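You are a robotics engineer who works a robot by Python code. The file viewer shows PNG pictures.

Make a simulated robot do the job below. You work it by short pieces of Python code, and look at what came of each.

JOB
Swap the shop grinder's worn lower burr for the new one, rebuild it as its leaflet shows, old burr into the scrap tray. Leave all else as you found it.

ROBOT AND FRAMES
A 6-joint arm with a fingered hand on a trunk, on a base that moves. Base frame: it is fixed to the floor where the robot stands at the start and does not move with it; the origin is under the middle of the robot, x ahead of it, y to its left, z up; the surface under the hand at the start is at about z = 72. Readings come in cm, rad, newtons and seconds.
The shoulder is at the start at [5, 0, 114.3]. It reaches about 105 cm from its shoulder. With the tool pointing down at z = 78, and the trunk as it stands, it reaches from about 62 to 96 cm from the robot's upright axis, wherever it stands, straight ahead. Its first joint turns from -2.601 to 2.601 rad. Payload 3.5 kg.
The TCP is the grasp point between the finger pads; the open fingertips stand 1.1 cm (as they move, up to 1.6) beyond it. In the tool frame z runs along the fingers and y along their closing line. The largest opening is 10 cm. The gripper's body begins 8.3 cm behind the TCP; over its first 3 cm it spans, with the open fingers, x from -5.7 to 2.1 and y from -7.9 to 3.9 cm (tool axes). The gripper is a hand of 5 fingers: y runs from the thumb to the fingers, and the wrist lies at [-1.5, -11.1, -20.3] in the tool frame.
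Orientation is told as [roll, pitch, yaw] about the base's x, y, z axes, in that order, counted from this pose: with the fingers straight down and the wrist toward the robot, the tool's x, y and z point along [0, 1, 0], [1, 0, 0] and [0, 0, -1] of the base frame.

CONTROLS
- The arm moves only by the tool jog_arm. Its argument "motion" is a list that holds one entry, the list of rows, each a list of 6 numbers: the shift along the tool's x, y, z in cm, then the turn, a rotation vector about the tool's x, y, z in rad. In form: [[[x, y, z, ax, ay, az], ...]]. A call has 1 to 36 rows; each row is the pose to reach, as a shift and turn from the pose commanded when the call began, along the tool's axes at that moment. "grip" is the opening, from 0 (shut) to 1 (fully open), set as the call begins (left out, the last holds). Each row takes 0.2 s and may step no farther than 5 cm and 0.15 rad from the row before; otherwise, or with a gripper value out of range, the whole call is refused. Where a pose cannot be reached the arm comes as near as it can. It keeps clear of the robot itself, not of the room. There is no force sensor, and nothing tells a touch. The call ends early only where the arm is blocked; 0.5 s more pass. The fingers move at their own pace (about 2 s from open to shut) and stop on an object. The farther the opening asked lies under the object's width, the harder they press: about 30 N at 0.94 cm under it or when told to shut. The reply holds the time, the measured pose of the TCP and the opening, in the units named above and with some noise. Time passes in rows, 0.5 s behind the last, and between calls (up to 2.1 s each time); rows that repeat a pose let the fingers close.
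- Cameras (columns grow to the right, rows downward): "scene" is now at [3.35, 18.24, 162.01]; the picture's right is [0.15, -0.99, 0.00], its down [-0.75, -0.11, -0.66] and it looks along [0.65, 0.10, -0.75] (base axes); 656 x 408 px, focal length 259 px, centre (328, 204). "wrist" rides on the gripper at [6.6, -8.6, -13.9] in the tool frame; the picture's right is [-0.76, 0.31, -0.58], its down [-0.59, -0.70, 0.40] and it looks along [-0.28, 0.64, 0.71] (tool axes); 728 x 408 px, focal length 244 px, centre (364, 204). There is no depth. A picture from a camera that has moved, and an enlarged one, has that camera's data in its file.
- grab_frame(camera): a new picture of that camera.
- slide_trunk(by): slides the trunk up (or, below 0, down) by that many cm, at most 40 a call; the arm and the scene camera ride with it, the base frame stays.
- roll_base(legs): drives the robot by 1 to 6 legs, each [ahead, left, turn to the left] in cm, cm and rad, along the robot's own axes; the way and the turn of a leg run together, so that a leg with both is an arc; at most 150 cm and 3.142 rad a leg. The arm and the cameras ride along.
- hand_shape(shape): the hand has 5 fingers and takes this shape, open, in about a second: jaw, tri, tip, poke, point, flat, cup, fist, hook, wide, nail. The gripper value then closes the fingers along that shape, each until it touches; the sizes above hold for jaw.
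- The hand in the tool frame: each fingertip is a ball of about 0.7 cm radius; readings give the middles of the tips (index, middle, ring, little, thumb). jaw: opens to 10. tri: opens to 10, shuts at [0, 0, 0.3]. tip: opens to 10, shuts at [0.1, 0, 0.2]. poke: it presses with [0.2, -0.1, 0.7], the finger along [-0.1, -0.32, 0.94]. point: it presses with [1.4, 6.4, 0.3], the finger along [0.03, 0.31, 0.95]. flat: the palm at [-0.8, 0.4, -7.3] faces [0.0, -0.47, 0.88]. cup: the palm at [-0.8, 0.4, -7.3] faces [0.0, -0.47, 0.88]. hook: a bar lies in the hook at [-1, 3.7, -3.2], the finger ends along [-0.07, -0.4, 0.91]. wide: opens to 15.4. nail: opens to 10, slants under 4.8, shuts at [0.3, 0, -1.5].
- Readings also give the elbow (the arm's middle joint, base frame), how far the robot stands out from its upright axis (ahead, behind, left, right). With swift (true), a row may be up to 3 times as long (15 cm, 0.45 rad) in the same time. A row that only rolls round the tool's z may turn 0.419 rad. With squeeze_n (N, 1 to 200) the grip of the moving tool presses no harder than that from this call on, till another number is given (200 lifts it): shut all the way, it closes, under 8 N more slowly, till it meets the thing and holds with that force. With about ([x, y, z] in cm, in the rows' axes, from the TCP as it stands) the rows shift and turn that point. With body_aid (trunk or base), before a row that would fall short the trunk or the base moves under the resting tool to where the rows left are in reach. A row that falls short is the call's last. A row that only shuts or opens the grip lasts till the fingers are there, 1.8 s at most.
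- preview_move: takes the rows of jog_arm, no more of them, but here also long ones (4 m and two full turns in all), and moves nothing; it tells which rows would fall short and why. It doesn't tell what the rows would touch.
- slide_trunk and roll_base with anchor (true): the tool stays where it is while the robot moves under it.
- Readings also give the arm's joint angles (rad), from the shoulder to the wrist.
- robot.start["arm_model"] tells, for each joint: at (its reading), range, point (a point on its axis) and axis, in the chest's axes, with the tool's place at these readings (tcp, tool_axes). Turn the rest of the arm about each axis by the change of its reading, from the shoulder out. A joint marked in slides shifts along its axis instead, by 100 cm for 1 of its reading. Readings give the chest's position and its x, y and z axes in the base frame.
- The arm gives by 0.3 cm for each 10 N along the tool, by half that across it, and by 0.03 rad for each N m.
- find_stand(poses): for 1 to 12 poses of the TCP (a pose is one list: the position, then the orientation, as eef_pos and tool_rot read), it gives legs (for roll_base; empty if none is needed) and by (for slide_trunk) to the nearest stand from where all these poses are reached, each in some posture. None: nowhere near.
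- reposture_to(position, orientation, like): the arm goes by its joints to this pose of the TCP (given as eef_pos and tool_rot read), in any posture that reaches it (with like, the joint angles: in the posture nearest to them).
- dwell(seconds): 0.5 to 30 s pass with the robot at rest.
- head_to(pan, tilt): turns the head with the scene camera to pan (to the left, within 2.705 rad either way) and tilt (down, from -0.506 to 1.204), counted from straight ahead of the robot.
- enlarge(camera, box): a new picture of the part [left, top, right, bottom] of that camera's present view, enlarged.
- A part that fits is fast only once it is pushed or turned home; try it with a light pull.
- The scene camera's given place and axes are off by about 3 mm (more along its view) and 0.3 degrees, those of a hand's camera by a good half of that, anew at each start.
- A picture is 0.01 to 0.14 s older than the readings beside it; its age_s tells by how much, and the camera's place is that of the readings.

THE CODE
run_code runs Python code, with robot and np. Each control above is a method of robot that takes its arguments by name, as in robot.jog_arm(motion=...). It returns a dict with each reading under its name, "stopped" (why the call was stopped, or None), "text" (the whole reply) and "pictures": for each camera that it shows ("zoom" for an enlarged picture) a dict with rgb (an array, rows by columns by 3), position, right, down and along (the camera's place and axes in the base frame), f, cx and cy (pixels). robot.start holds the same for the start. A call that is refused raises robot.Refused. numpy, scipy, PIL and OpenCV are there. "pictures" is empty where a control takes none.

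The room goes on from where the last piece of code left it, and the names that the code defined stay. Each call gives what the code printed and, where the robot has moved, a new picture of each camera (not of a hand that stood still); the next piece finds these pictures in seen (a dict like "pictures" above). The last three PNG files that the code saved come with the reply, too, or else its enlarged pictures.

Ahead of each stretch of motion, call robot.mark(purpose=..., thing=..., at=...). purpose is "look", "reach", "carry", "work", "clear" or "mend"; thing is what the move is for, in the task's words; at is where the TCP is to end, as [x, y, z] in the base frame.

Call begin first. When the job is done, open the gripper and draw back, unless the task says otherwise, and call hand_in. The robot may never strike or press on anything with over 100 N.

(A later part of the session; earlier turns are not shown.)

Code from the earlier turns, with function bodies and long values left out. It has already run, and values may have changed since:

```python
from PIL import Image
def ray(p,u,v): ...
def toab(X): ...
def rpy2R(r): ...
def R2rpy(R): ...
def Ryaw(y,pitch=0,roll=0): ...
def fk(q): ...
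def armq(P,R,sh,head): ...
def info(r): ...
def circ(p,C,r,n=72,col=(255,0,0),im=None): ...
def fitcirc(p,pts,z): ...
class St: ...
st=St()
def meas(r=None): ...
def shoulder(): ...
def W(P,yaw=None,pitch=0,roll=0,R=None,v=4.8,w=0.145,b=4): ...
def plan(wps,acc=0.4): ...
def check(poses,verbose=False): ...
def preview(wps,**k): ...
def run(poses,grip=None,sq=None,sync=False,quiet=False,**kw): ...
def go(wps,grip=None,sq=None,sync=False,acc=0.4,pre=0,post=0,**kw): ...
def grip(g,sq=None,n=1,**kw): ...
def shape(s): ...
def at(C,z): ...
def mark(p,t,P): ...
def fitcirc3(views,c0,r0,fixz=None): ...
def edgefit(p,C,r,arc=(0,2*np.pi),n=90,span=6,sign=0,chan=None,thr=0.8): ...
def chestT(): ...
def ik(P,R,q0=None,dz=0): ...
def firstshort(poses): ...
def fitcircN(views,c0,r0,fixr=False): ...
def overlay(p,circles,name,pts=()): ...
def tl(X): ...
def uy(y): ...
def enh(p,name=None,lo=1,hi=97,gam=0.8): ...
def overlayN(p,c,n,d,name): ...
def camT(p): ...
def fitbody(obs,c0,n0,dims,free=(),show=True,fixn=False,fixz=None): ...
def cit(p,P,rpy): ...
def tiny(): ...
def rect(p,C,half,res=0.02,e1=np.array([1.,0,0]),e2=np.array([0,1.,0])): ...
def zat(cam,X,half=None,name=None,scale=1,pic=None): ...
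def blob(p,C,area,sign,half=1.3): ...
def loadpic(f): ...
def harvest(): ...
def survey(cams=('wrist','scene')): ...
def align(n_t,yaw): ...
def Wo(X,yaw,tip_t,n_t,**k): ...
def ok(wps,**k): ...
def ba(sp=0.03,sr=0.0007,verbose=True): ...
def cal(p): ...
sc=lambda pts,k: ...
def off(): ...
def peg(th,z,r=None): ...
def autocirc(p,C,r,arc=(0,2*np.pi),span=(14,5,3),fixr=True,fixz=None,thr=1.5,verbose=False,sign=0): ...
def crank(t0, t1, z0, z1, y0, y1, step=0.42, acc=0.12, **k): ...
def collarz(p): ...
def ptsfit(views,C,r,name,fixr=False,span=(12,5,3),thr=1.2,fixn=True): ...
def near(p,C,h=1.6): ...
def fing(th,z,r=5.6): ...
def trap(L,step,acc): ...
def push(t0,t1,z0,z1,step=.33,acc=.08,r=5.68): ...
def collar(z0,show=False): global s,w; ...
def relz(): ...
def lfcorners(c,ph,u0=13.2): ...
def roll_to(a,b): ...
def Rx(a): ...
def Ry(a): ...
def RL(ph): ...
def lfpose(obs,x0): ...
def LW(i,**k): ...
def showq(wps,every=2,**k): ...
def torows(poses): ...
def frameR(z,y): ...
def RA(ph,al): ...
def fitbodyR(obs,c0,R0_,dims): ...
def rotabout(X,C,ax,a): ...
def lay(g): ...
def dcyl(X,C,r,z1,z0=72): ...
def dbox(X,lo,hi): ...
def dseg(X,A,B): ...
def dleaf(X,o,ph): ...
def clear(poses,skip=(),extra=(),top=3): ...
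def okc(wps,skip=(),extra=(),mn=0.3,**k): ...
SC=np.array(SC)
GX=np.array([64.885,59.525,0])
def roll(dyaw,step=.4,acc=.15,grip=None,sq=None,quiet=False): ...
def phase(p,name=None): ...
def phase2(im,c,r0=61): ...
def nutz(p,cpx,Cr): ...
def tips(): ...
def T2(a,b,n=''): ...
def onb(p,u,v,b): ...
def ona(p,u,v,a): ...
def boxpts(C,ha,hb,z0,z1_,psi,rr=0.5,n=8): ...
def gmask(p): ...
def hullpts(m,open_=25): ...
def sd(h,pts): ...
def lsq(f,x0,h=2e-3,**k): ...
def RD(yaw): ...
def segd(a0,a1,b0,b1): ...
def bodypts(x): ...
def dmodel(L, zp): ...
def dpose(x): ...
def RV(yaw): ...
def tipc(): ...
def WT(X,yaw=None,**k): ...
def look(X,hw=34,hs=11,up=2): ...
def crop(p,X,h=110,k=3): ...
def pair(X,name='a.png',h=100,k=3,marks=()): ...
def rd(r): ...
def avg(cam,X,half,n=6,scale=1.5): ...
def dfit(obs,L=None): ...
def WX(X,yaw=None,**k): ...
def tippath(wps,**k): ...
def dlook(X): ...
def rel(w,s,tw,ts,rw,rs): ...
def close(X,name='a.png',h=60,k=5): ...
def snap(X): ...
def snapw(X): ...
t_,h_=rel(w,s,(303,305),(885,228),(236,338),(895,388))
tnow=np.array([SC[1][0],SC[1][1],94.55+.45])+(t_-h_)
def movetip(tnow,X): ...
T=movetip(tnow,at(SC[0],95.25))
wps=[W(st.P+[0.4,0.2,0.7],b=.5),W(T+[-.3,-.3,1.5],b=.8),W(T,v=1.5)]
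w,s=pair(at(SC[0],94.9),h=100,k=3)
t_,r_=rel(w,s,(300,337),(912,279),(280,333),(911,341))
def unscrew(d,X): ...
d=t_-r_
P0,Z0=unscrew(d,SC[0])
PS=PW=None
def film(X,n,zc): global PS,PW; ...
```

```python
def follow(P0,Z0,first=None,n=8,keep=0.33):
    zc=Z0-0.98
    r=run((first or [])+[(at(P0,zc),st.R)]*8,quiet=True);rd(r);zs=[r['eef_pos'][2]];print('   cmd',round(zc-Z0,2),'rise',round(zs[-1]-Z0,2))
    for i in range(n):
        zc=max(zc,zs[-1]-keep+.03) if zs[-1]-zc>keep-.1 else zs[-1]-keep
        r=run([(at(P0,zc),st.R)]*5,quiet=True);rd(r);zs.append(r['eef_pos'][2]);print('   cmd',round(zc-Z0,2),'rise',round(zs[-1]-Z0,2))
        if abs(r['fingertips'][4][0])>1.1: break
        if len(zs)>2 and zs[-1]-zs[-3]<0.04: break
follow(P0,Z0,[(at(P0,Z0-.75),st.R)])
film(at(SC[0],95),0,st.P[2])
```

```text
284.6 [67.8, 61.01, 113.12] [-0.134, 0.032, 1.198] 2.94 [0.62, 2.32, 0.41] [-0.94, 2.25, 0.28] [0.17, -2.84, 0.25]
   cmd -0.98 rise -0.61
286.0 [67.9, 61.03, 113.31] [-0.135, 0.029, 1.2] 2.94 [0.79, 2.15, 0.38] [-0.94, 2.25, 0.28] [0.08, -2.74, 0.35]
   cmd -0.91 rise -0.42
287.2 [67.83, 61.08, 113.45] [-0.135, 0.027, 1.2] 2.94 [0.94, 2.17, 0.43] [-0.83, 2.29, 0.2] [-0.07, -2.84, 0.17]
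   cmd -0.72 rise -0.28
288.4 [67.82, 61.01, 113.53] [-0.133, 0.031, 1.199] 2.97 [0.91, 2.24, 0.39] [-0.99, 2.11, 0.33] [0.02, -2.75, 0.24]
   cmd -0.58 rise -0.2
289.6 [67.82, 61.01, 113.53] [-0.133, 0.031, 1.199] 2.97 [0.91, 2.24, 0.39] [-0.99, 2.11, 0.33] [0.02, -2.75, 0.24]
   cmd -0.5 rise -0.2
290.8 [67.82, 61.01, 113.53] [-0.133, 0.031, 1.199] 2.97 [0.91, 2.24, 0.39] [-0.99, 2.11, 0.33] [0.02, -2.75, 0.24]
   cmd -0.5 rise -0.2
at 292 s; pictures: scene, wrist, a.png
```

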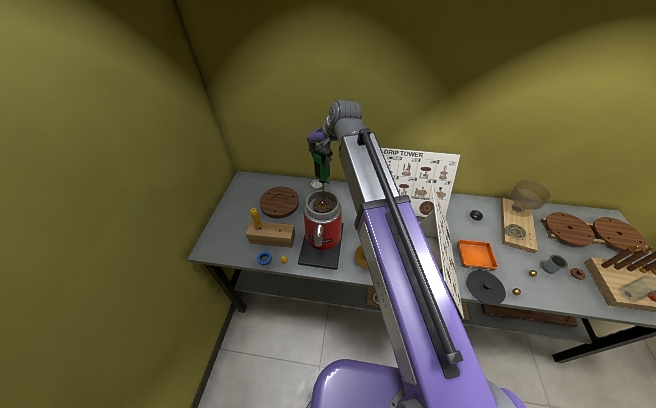

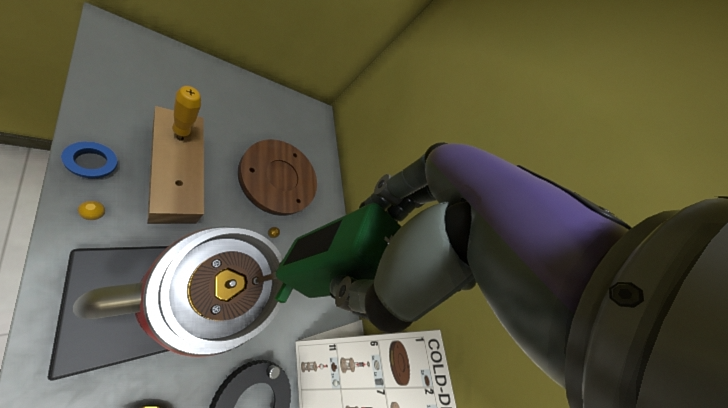

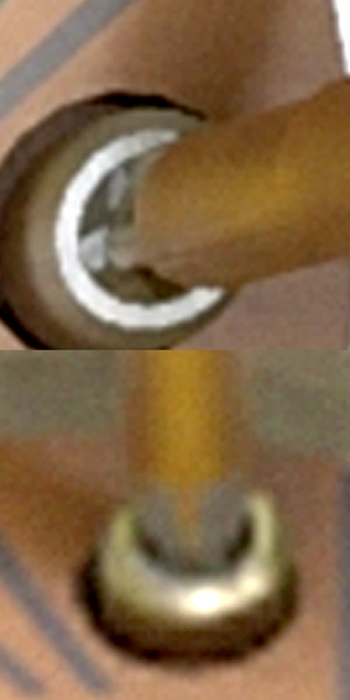

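```python
D=np.array(SC[2])-np.array(SC[0]);T=at(P0+[D[0],D[1],0],Z0+0.6)
wps=[W(at(P0,Z0+2.1),v=0.9,b=.7),W(at(T,Z0+2.1),b=1),W(T,v=1.5)]
mark('reach','burr screw',T);go(wps,post=1);tips()
w,s=pair(at(SC[2],94.9),h=100,k=3)
g=cal(zat('wrist',at(GX,95),half=34,scale=1.5));enh(g,'b.png')
```

```text
t 293.4 n 8 stop None pos [ 63.26  62.19 114.44] rpy [-0.133, 0.031, 1.199] gap 3.04 err [-0.13   0.058  0.114] [-0.006  0.    -0.001]
   tips [0.73, 2.23, 0.41] [-0.9, 2.16, 0.32] [0.12, -2.78, 0.3] gap 3.04
at 293 s; pictures: scene, wrist, a.png, b.png
```

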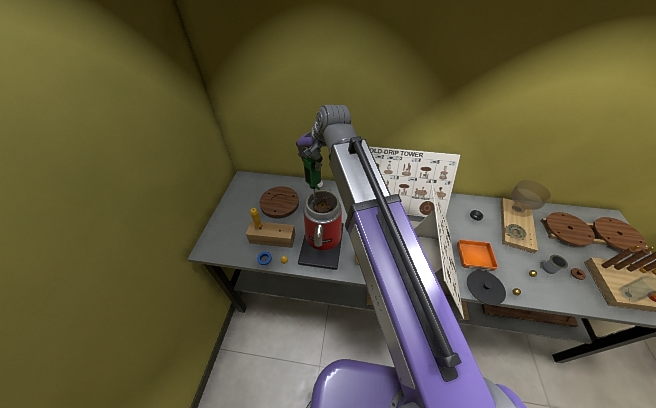

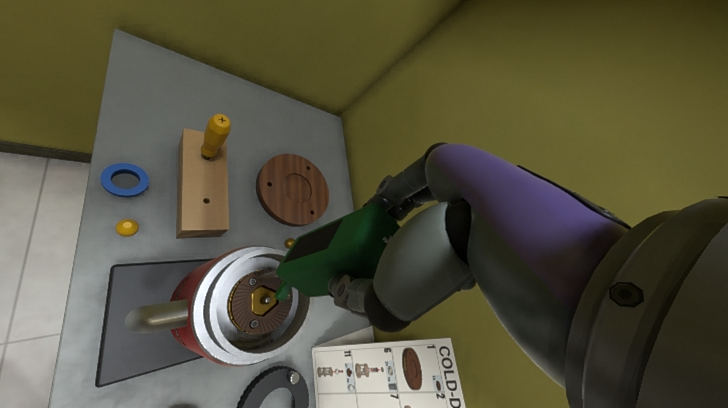

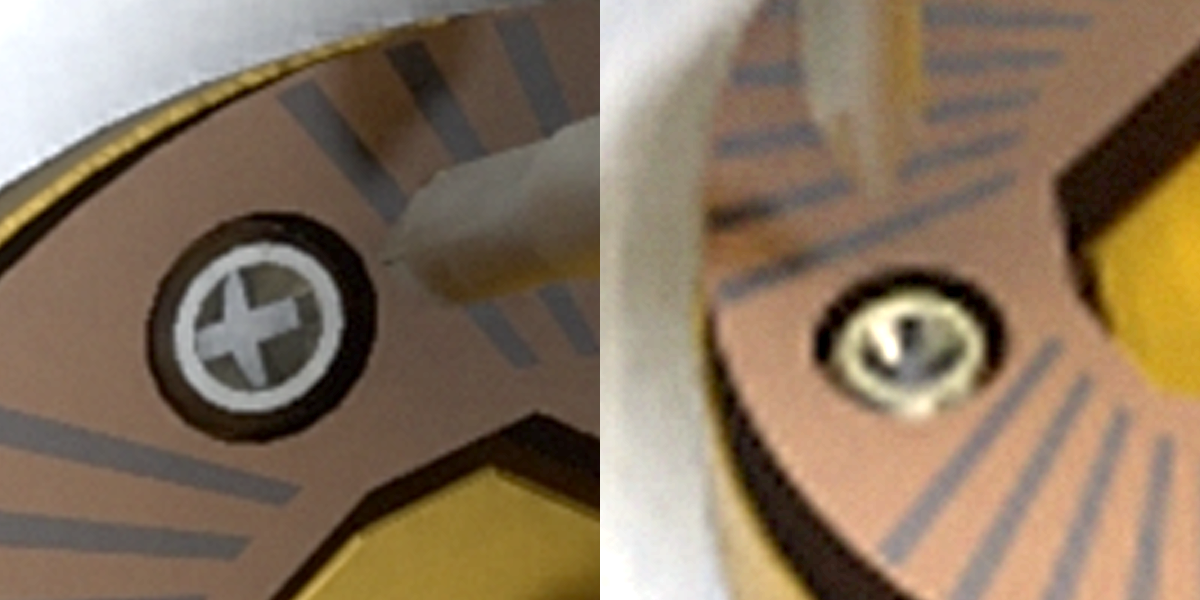

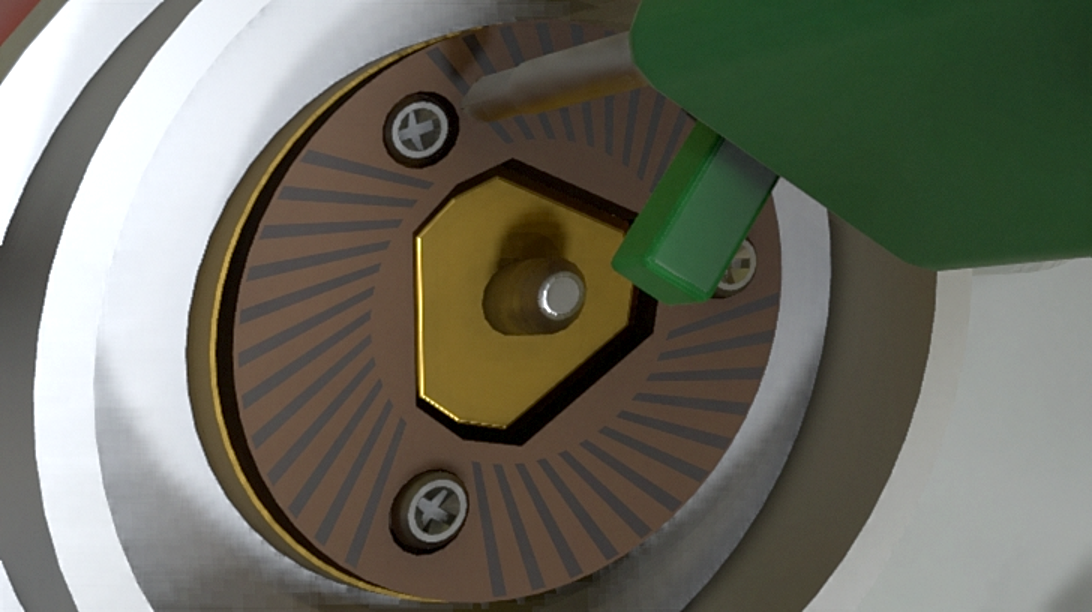

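```python
t_,r_=rel(w,s,(412,246),(873,190),(262,326),(910,340))
d=t_-r_
assert np.linalg.norm(d[:2])<0.5 and 0.3<d[2]<1.4
P0=st.P-[d[0],d[1],0];Z0=st.P[2]-d[2]+0.12;print(P0,Z0)
mark('work','burr screw',at(P0,Z0))
follow(P0,Z0,[(at(P0,Z0+z),st.R) for z in (.55,.25,-.15,-.5,-.8)])
film(at(SC[2],95),0,st.P[2])
```

```text
tip [63.16 61.75 95.38] ab [77.35 42.65 95.38] [0.01 0.01]
ring [62.8  61.39 94.74] ab [76.91 42.4  94.74] [0. 0.]
tip-ring [0.36  0.36  0.643]
    [array([0.41, 0.38, 0.49]), array([0.36, 0.36, 0.64]), array([0.31, 0.34, 0.79])]
    [array([0.47, 0.43, 0.49]), array([0.36, 0.36, 0.64]), array([0.24, 0.3 , 0.79])]
Traceback (most recent call last):
  File "code151", line 3, in <module>
    assert np.linalg.norm(d[:2])<0.5 and 0.3<d[2]<1.4
           ^^^^^^^^^^^^^^^^^^^^^^^^^^^^^^^^^^^^^^^^^^
AssertionError
at 293 s; pictures: none, as the robot has not moved
```

```python
w,s=pair(at(SC[2],94.9),h=100,k=3)
```

```text
at 293 s; pictures: a.png
```

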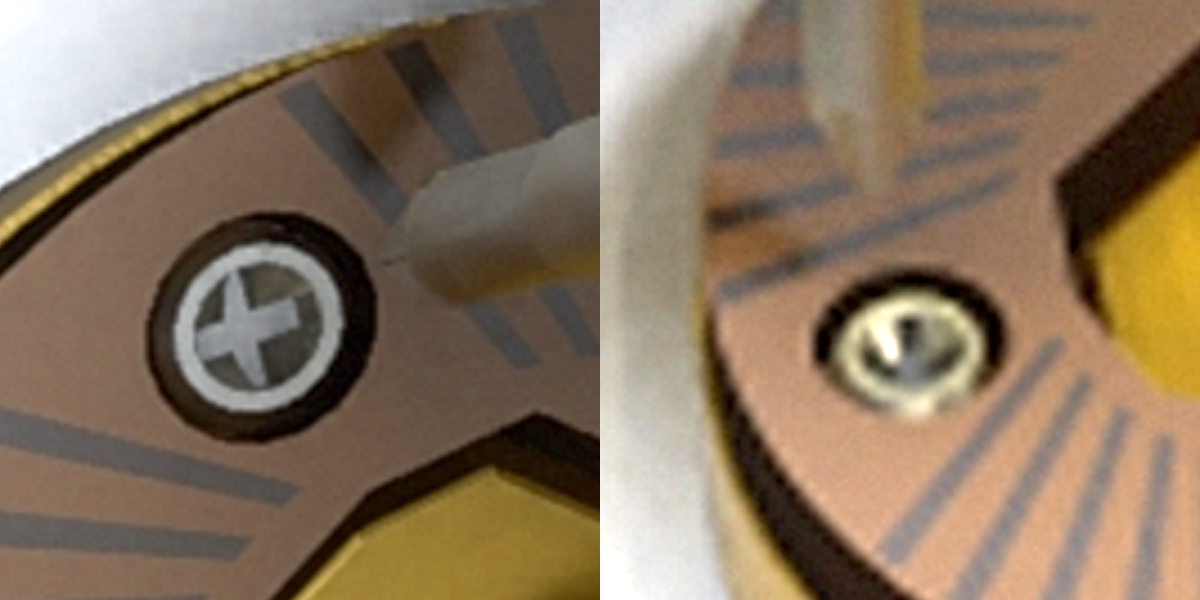

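```python
P0=st.P-[d[0],d[1],0];Z0=113.72;print(P0,Z0)
mark('work','burr screw',at(P0,Z0))
follow(P0,Z0,[(at(P0,Z0+z),st.R) for z in (.55,.3,-.1,-.5,-.8)])
film(at(SC[2],95),0,st.P[2])
```

```text
[ 63.03   61.772 114.326] 113.72
296.1 [62.88, 61.91, 113.36] [-0.135, 0.025, 1.2] 2.99 [0.78, 2.17, 0.37] [-0.95, 2.29, 0.24] [-0.1, -2.78, 0.37]
   cmd -0.98 rise -0.36
297.3 [62.91, 61.94, 113.38] [-0.132, 0.028, 1.199] 2.99 [0.78, 2.17, 0.37] [-0.95, 2.29, 0.24] [0.01, -2.8, 0.31]
   cmd -0.66 rise -0.34
298.5 [62.91, 61.94, 113.38] [-0.132, 0.028, 1.199] 2.99 [0.78, 2.17, 0.37] [-0.95, 2.29, 0.24] [0.01, -2.8, 0.31]
   cmd -0.64 rise -0.34
at 299 s; pictures: scene, wrist, a.png
```

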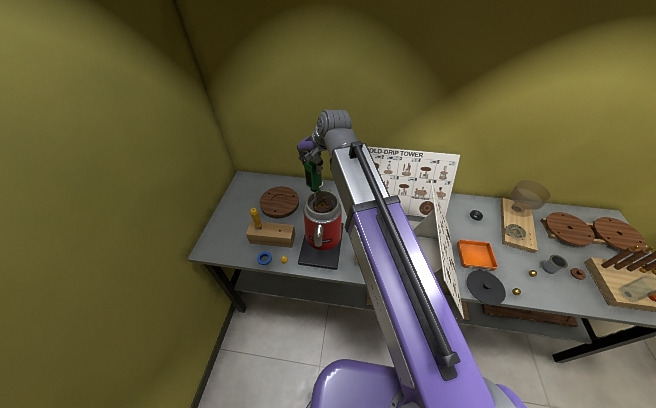

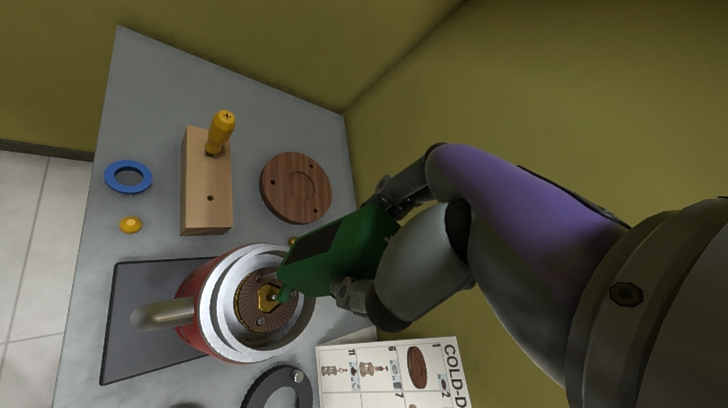

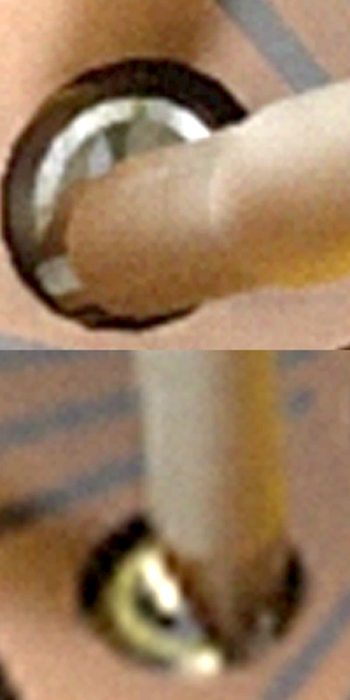

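```python
T=at(P0+[0.22,0.24,0],Z0+0.5);mark('mend','burr screw',T)
run([(at(P0,Z0-.1),st.R),(at(P0,Z0+.4),st.R),(T,st.R),(T,st.R)]);tips()
w,s=pair(at(SC[2],94.9),h=100,k=3)
```

```text
t 300.3 n 4 stop None pos [ 63.09  62.12 114.35] rpy [-0.132, 0.03, 1.199] gap 2.98 err [-0.16   0.108  0.13 ] [-0.005  0.001 -0.001]
   tips [0.92, 2.17, 0.47] [-0.93, 2.13, 0.35] [0.08, -2.79, 0.3] gap 2.98
at 300 s; pictures: scene, wrist, a.png
```

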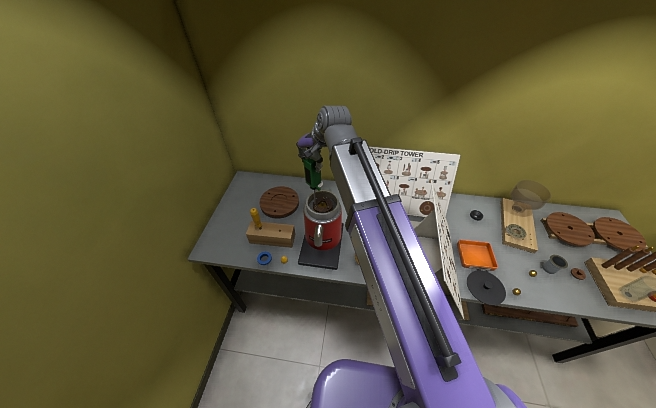

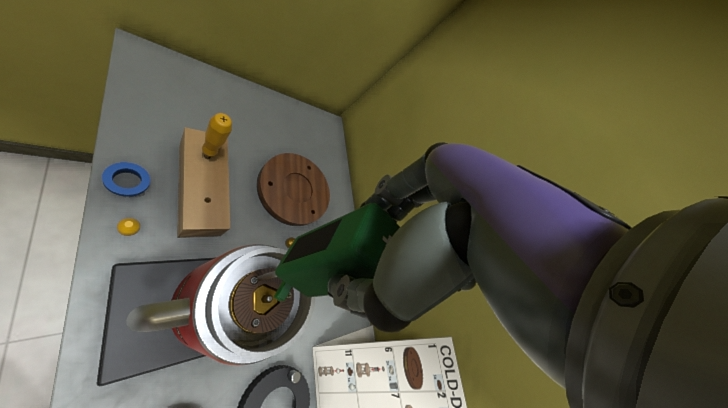

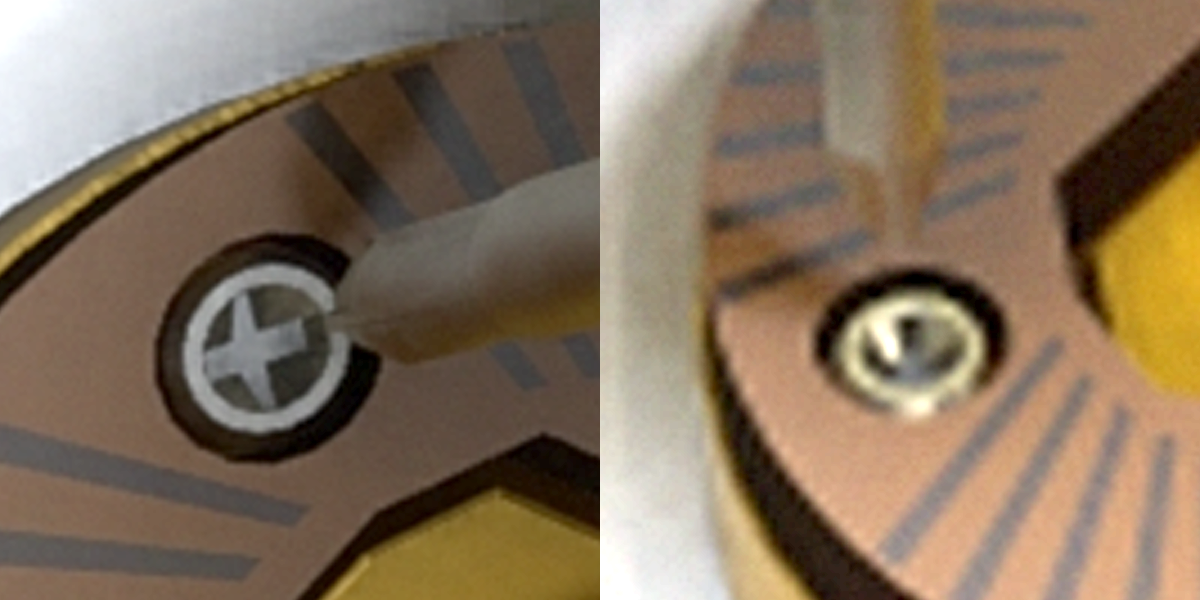

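```python
t_,r_=rel(w,s,(352,305),(895,236),(270,347),(910,340));print(st.P,meas()[0]);tiny()
```

```text
tip [62.95 61.49 95.37] ab [77.08 42.45 95.37] [0.04 0.04]
ring [62.83 61.35 94.74] ab [76.93 42.35 94.74] [0.06 0.06]
tip-ring [0.117 0.137 0.635]
    [array([0.16, 0.17, 0.48]), array([0.11, 0.15, 0.63]), array([0.06, 0.13, 0.78])]
    [array([0.24, 0.19, 0.48]), array([0.13, 0.12, 0.63]), array([0.01, 0.06, 0.78])]
[ 63.25   62.012 114.22 ] [ 63.09  62.12 114.35]
at 300 s; pictures: t.png
```

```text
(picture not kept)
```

```python
P0=np.array([63.18,61.93,0]);Z0=113.6
mark('mend','burr screw',at(P0,Z0+.1))
run([(at(P0,Z0+.1),st.R)]*2);tips()
w,s=pair(at(SC[2],94.7),h=100,k=3)
```

```text
t 300.9 n 2 stop None pos [ 63.08  62.1  113.67] rpy [-0.13, 0.03, 1.199] gap 2.98 err [-0.1   0.17 -0.03] [-0.004  0.003 -0.001]
   tips [0.92, 2.17, 0.47] [-0.93, 2.13, 0.35] [0.08, -2.79, 0.3] gap 2.98
at 301 s; pictures: scene, wrist, a.png
```

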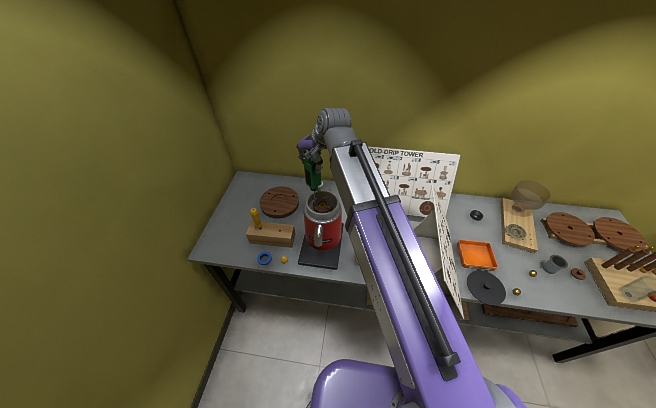

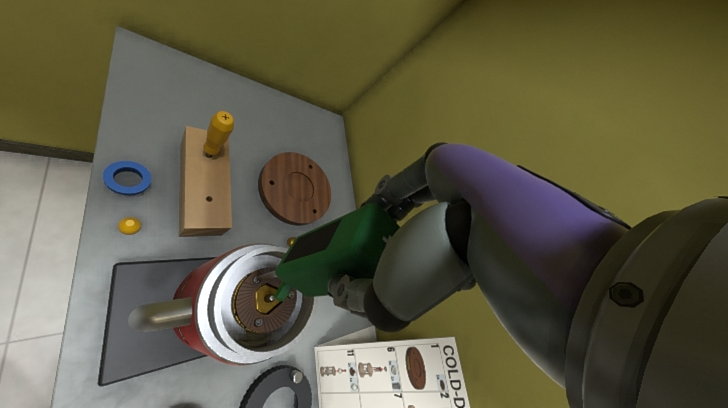

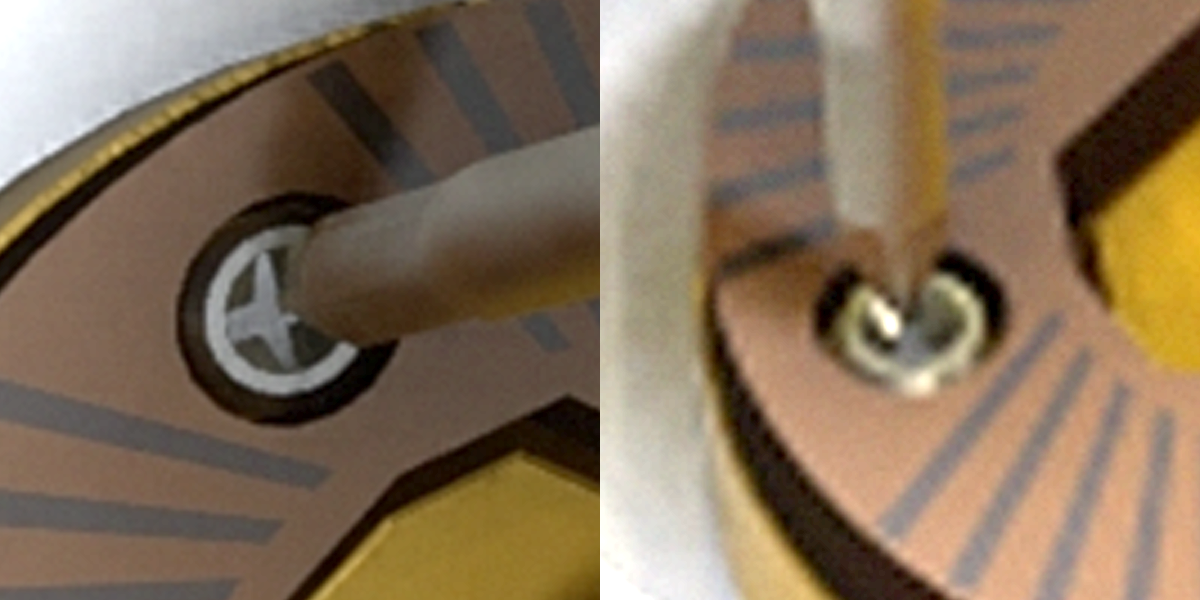

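```python
P0=np.array([63.14,61.87,0]);Z0=113.74
mark('work','burr screw',at(P0,Z0))
follow(P0,Z0,[(at(P0,Z0+z),st.R) for z in (-.25,-.55,-.8)])
film(at(SC[2],95),0,st.P[2])
```

```text
303.3 [62.83, 62.05, 113.04] [-0.132, 0.024, 1.198] 3.08 [0.81, 2.23, 0.41] [-0.85, 2.37, 0.31] [-0.47, -2.8, 0.21]
   cmd -0.98 rise -0.7
304.5 [62.92, 61.91, 113.09] [-0.133, 0.024, 1.199] 3.04 [0.94, 2.18, 0.35] [-1.02, 2.3, 0.29] [-0.2, -2.81, 0.23]
   cmd -0.98 rise -0.65
305.7 [62.87, 62.0, 113.43] [-0.134, 0.028, 1.198] 3.04 [0.7, 2.18, 0.35] [-1.03, 2.2, 0.35] [0.18, -2.81, 0.34]
   cmd -0.95 rise -0.31
306.9 [62.91, 62.01, 113.47] [-0.132, 0.029, 1.2] 3.01 [0.84, 2.27, 0.35] [-0.7, 2.15, 0.24] [0.1, -2.77, 0.32]
   cmd -0.61 rise -0.27
308.1 [63.09, 61.87, 113.53] [-0.132, 0.029, 1.2] 3.01 [0.84, 2.27, 0.35] [-0.7, 2.15, 0.24] [0.1, -2.77, 0.32]
   cmd -0.57 rise -0.21
309.3 [63.06, 61.84, 113.55] [-0.132, 0.025, 1.199] 3.01 [0.84, 2.27, 0.35] [-0.7, 2.15, 0.24] [0.1, -2.77, 0.32]
   cmd -0.51 rise -0.19
310.5 [63.06, 61.84, 113.53] [-0.132, 0.025, 1.199] 3.02 [0.84, 2.27, 0.35] [-0.91, 2.24, 0.35] [-0.15, -2.82, 0.39]
   cmd -0.49 rise -0.21
at 311 s; pictures: scene, wrist, a.png
```

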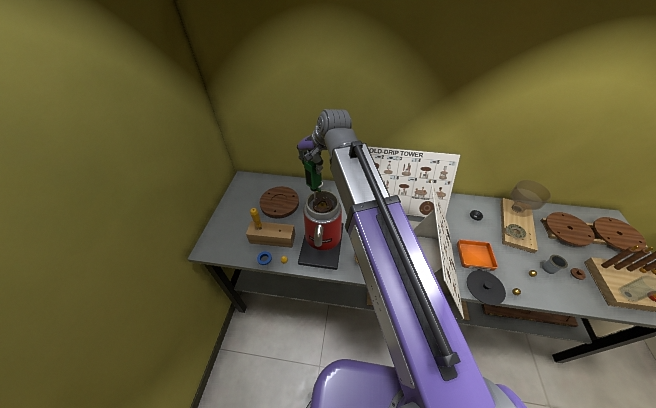

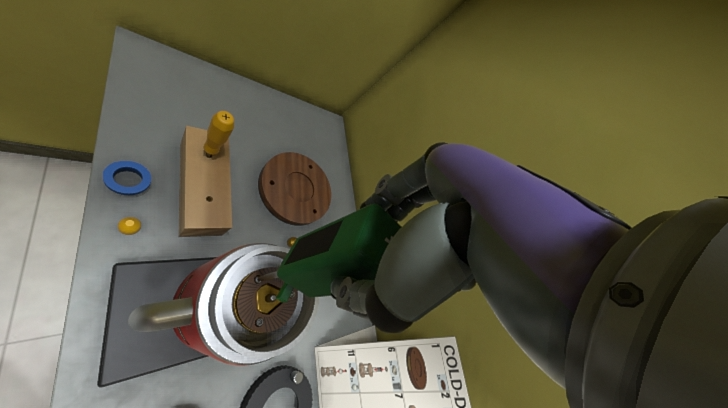

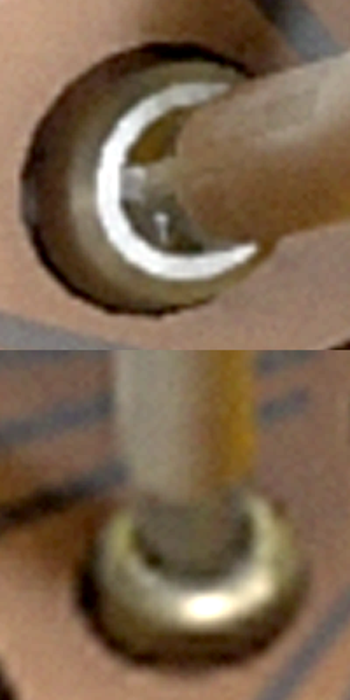

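```python
tnow=np.array([SC[2][0],SC[2][1],94.55])+(st.P-at(P0,Z0))*[0,0,1]
BH=np.array([56.52,75.56,79.1])
def MT(X,**k): return W(st.P+(np.array(X)-tnow),**k)
wps=[MT(at(SC[2],97.6),v=1.2,b=1.2),MT(at(SC[2]+0.55*(BH-SC[2]),97.8),b=4),MT(at(BH,90),b=5),MT(at(BH,79.9),v=3.5)]
for P,R in plan(wps): X=P-st.P+tnow;print(np.round([np.linalg.norm(X[:2]-GX[:2]),X[2]],1),end=' ')
mark('carry','cordless screwdriver',wps[-1]['P']-[0,0,7]);assert ok(wps)
go(wps,post=1);tips()
w,s=pair(at(BH,79.4),h=100,k=3)
g=cal(zat('scene',at(GX,95),half=11,scale=1.5));enh(g,'b.png',hi=99)
```

```text
[ 2.8 94.8] [ 2.8 96. ] [ 2.9 97.1] [ 4.1 97.6] [ 7.2 97.7] [11.4 96.7] [14.8 93.7] [17.1 90. ] [18.  86.7] [18.1 83.4] [18.1 80.8] [18.1 79.9] t 314.5 n 13 stop None pos [56.63 76.   98.9 ] rpy [-0.132, 0.03, 1.2] gap 3.01 err [-0.127  0.061 -0.19 ] [-0.005  0.001 -0.   ]
   tips [0.86, 2.21, 0.38] [-0.91, 2.24, 0.35] [-0.04, -2.81, 0.33] gap 3.01
at 314 s; pictures: scene, wrist, a.png, b.png
```

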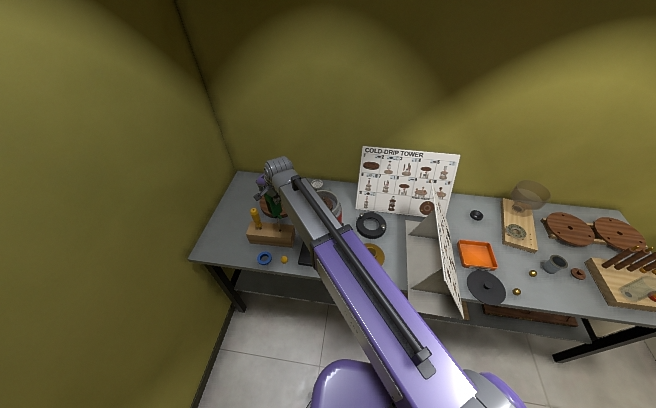

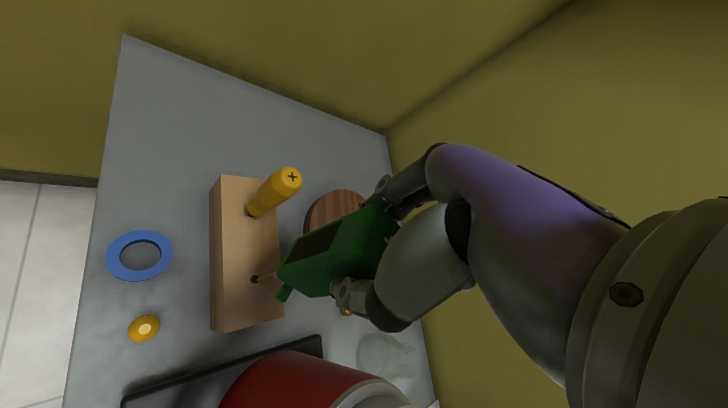

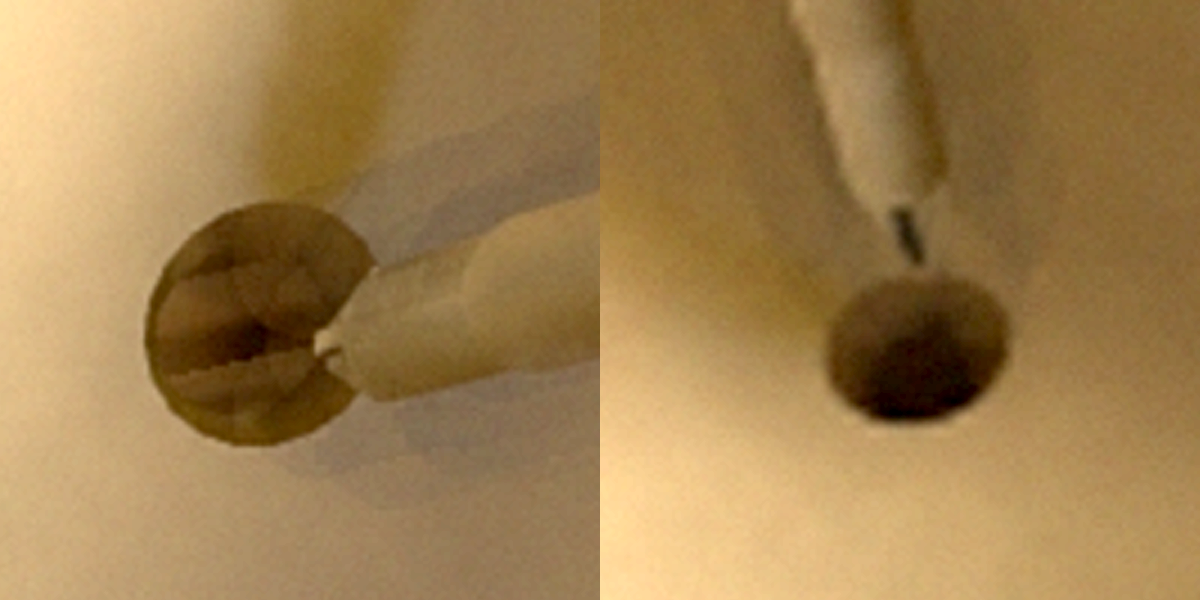

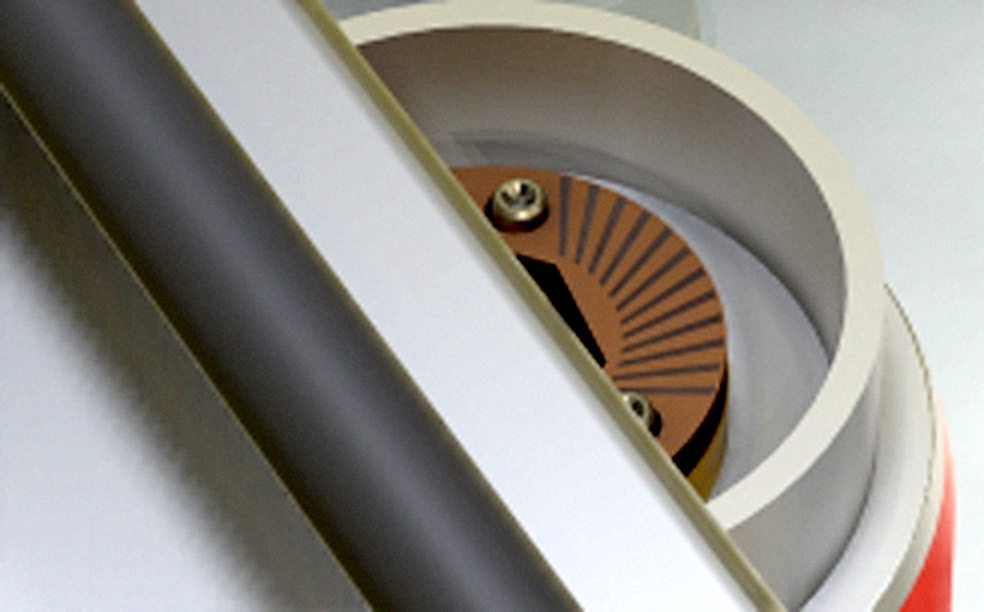

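```python
t_,r_=rel(w,s,(345,342),(913,258),(264,324),(917,349));d=t_-r_
assert np.linalg.norm(d[:2])<0.5
P0=st.P-[d[0],d[1],0];Z0=st.P[2]-d[2]
T=at(P0,Z0-6.55);mark('carry','cordless screwdriver',T)
go([W(at(P0,Z0+.2),v=1,b=.2),W(at(P0,Z0-1),v=1,b=0),W(T,v=1.6)],post=1);tips()
```

```text
tip [56.52 75.35 80.01] ab [74.58 57.53 80.01] [0.04 0.04]
ring [56.48 75.49 79.05] ab [74.58 57.67 79.05] [0.01 0.01]
tip-ring [ 0.037 -0.133  0.966]
    [array([ 0.11, -0.13,  0.82]), array([ 0.06, -0.15,  0.97]), array([ 0.01, -0.17,  1.12])]
    [array([ 0.09, -0.05,  0.82]), array([ 0.01, -0.12,  0.97]), array([-0.08, -0.2 ,  1.12])]
t 316.3 n 8 stop None pos [56.66 76.02 91.52] rpy [-0.132, 0.028, 1.2] gap 3.01 err [-0.059 -0.052 -0.054] [-0.003  0.    -0.   ]
   tips [0.86, 2.21, 0.38] [-0.91, 2.24, 0.35] [-0.04, -2.81, 0.33] gap 3.01
at 316 s; pictures: scene, wrist
```

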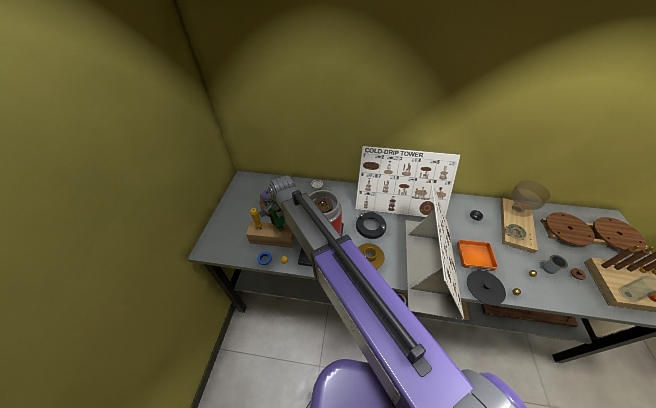

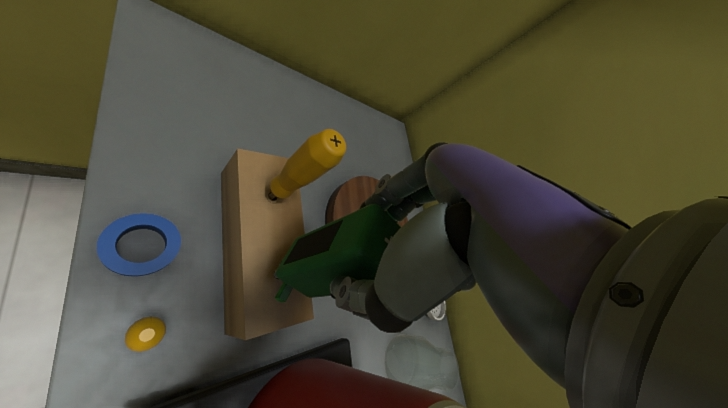

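```python
DG1=dict(P=st.P.copy(),R=st.R.copy())
YB=2.0;P0=st.P.copy();O=np.array([-0.08,0.08,-0.15])
T=at(GX,97.5)-O
wps=[W(P0+[0,0,6.8],v=3,b=2.5),W(at(GX,99.5)+[-1.5,3,0],yaw=YB-.1,b=3),W(T,yaw=YB,v=2)]
ps=plan(wps);print(len(ps));clear(ps[3:]);assert ok(wps)
mark('reach','old burr',at(GX,94.6));go(wps,grip=0.77,pre=1,post=1);tips()
s1=cal(zat('scene',at(GX,97.5),half=17,scale=1.6));enh(s1,'a.png',hi=99)
w1=cal(zat('wrist',at(GX,96),half=100,scale=1.5));enh(w1,'b.png',hi=99)
```

```text
11
clear: [(('tips', 'green'), 2.8, 1), (('tips', 'body'), 3.0, 8), (('tips', 'spout'), 7.4, 8)]
t 320.5 n 13 stop None pos [64.86 59.39 97.56] rpy [-0.004, 0.003, 1.998] gap 7.75 err [-0.105 -0.055 -0.09 ] [-0.001 -0.005 -0.002]
   tips [0.8, 4.57, 0.3] [-0.84, 4.67, 0.49] [0.04, -4.61, 0.32] gap 7.75
at 321 s; pictures: scene, wrist, a.png, b.png
```

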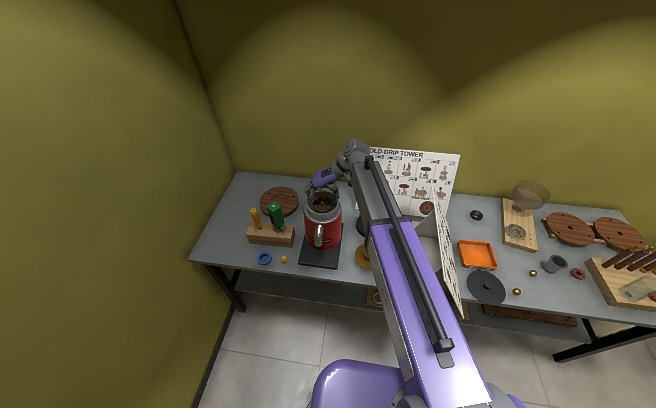

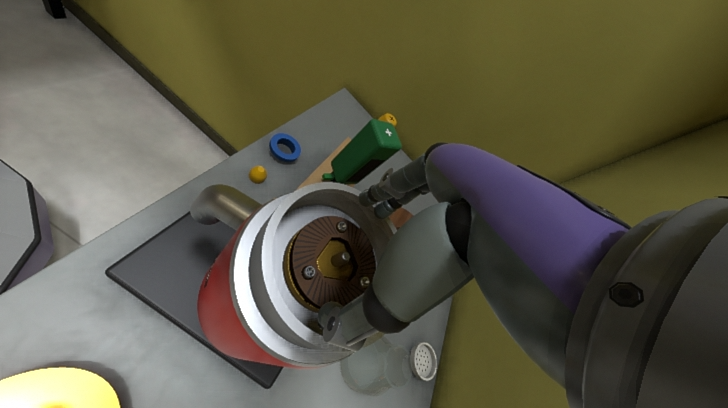

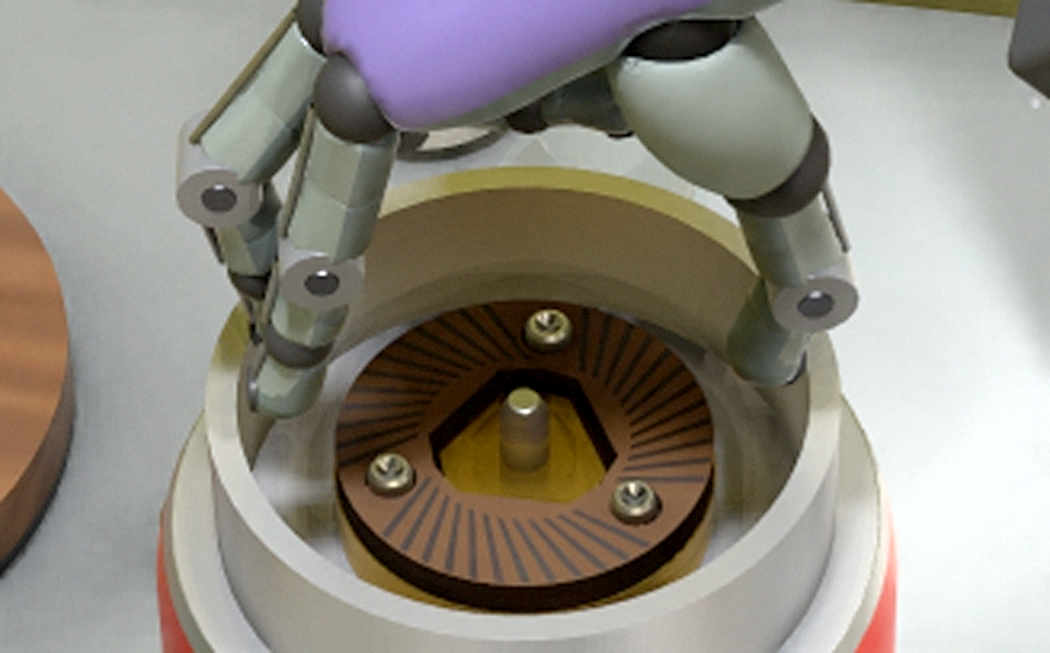

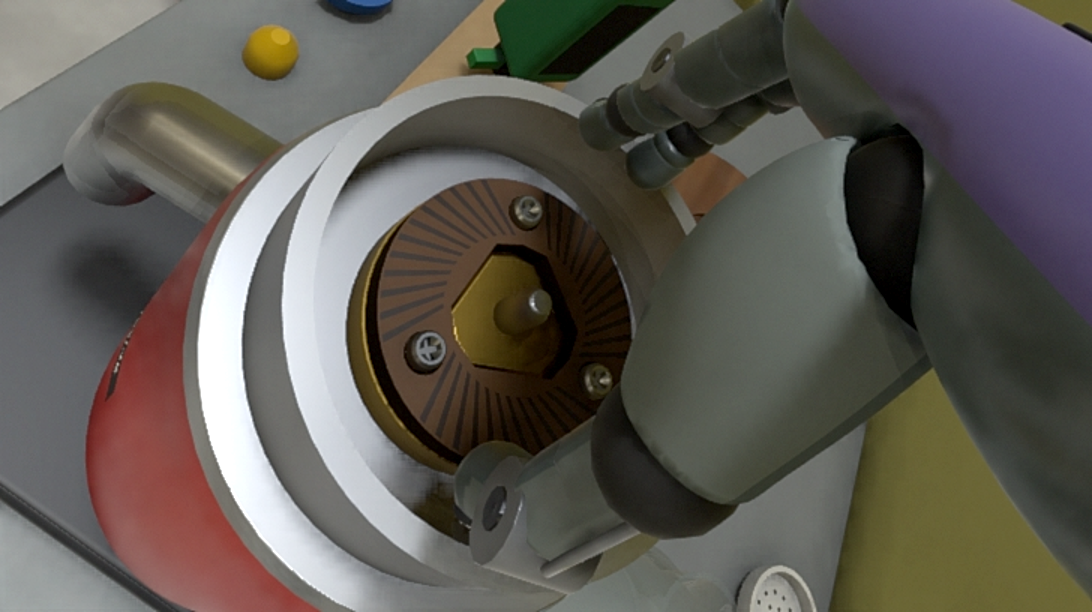

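```python
P,R=meas()
def tl(X): return np.round(R.T@(X-P),2)
print('thumb IP face',tl(T2((s1,815,303),(w1,493,508))),'index PIP face',tl(T2((s1,321,281),(w1,662,59))))
def onx(p,u,v,x):
    o,d=ray(p,u,v);n=R[:,0];return o+d*((P+n*x-o)@n)/(d@n)
for n,x,uvs in (('thumb out',0,[(806,365),(808,345),(812,325)]),('thumb in',0,[(728,345),(742,310),(765,275)]),('index out',.8,[(250,395),(256,360),(268,325)]),('index in',.8,[(320,395),(330,365),(345,330)]),('mid out',-.84,[(243,325),(228,275),(212,235)])):
    print(n,[tl(onx(s1,*uv,x)) for uv in uvs])
s2=avg('scene',at(GX,94.5),11,n=3);w2_=avg('wrist',at(GX,94.5),50,n=3);enh(s2,'a.png',hi=99);enh(w2_,'b.png',hi=97)
```

```text
[66.41 54.04 99.46] ab [78.43 34.35 99.46] [0.01 0.01]
 [ 61.71  62.03 101.18] ab [ 76.02  43.3  101.18] [0.01 0.01]
thumb IP face [ 0.8  -5.52 -1.88] index PIP face [ 1.76  3.69 -3.64]
thumb out [array([-0.  , -5.43,  0.75]), array([ 0.  , -5.45,  0.17]), array([ 0.  , -5.51, -0.4 ])]
thumb in [array([-0.  , -3.91,  0.16]), array([-0.  , -4.16, -0.84]), array([-0.  , -4.58, -1.82])]
index out [array([0.8 , 5.3 , 0.63]), array([ 0.8 ,  5.12, -0.38]), array([ 0.8 ,  4.84, -1.37])]
index in [array([0.8 , 3.95, 0.64]), array([ 0.8 ,  3.72, -0.23]), array([ 0.8 ,  3.39, -1.22])]
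mid out [array([-0.84,  5.49,  0.43]), array([-0.84,  5.7 , -1.  ]), array([-0.84,  5.93, -2.13])]
at 321 s; pictures: a.png, b.png
```

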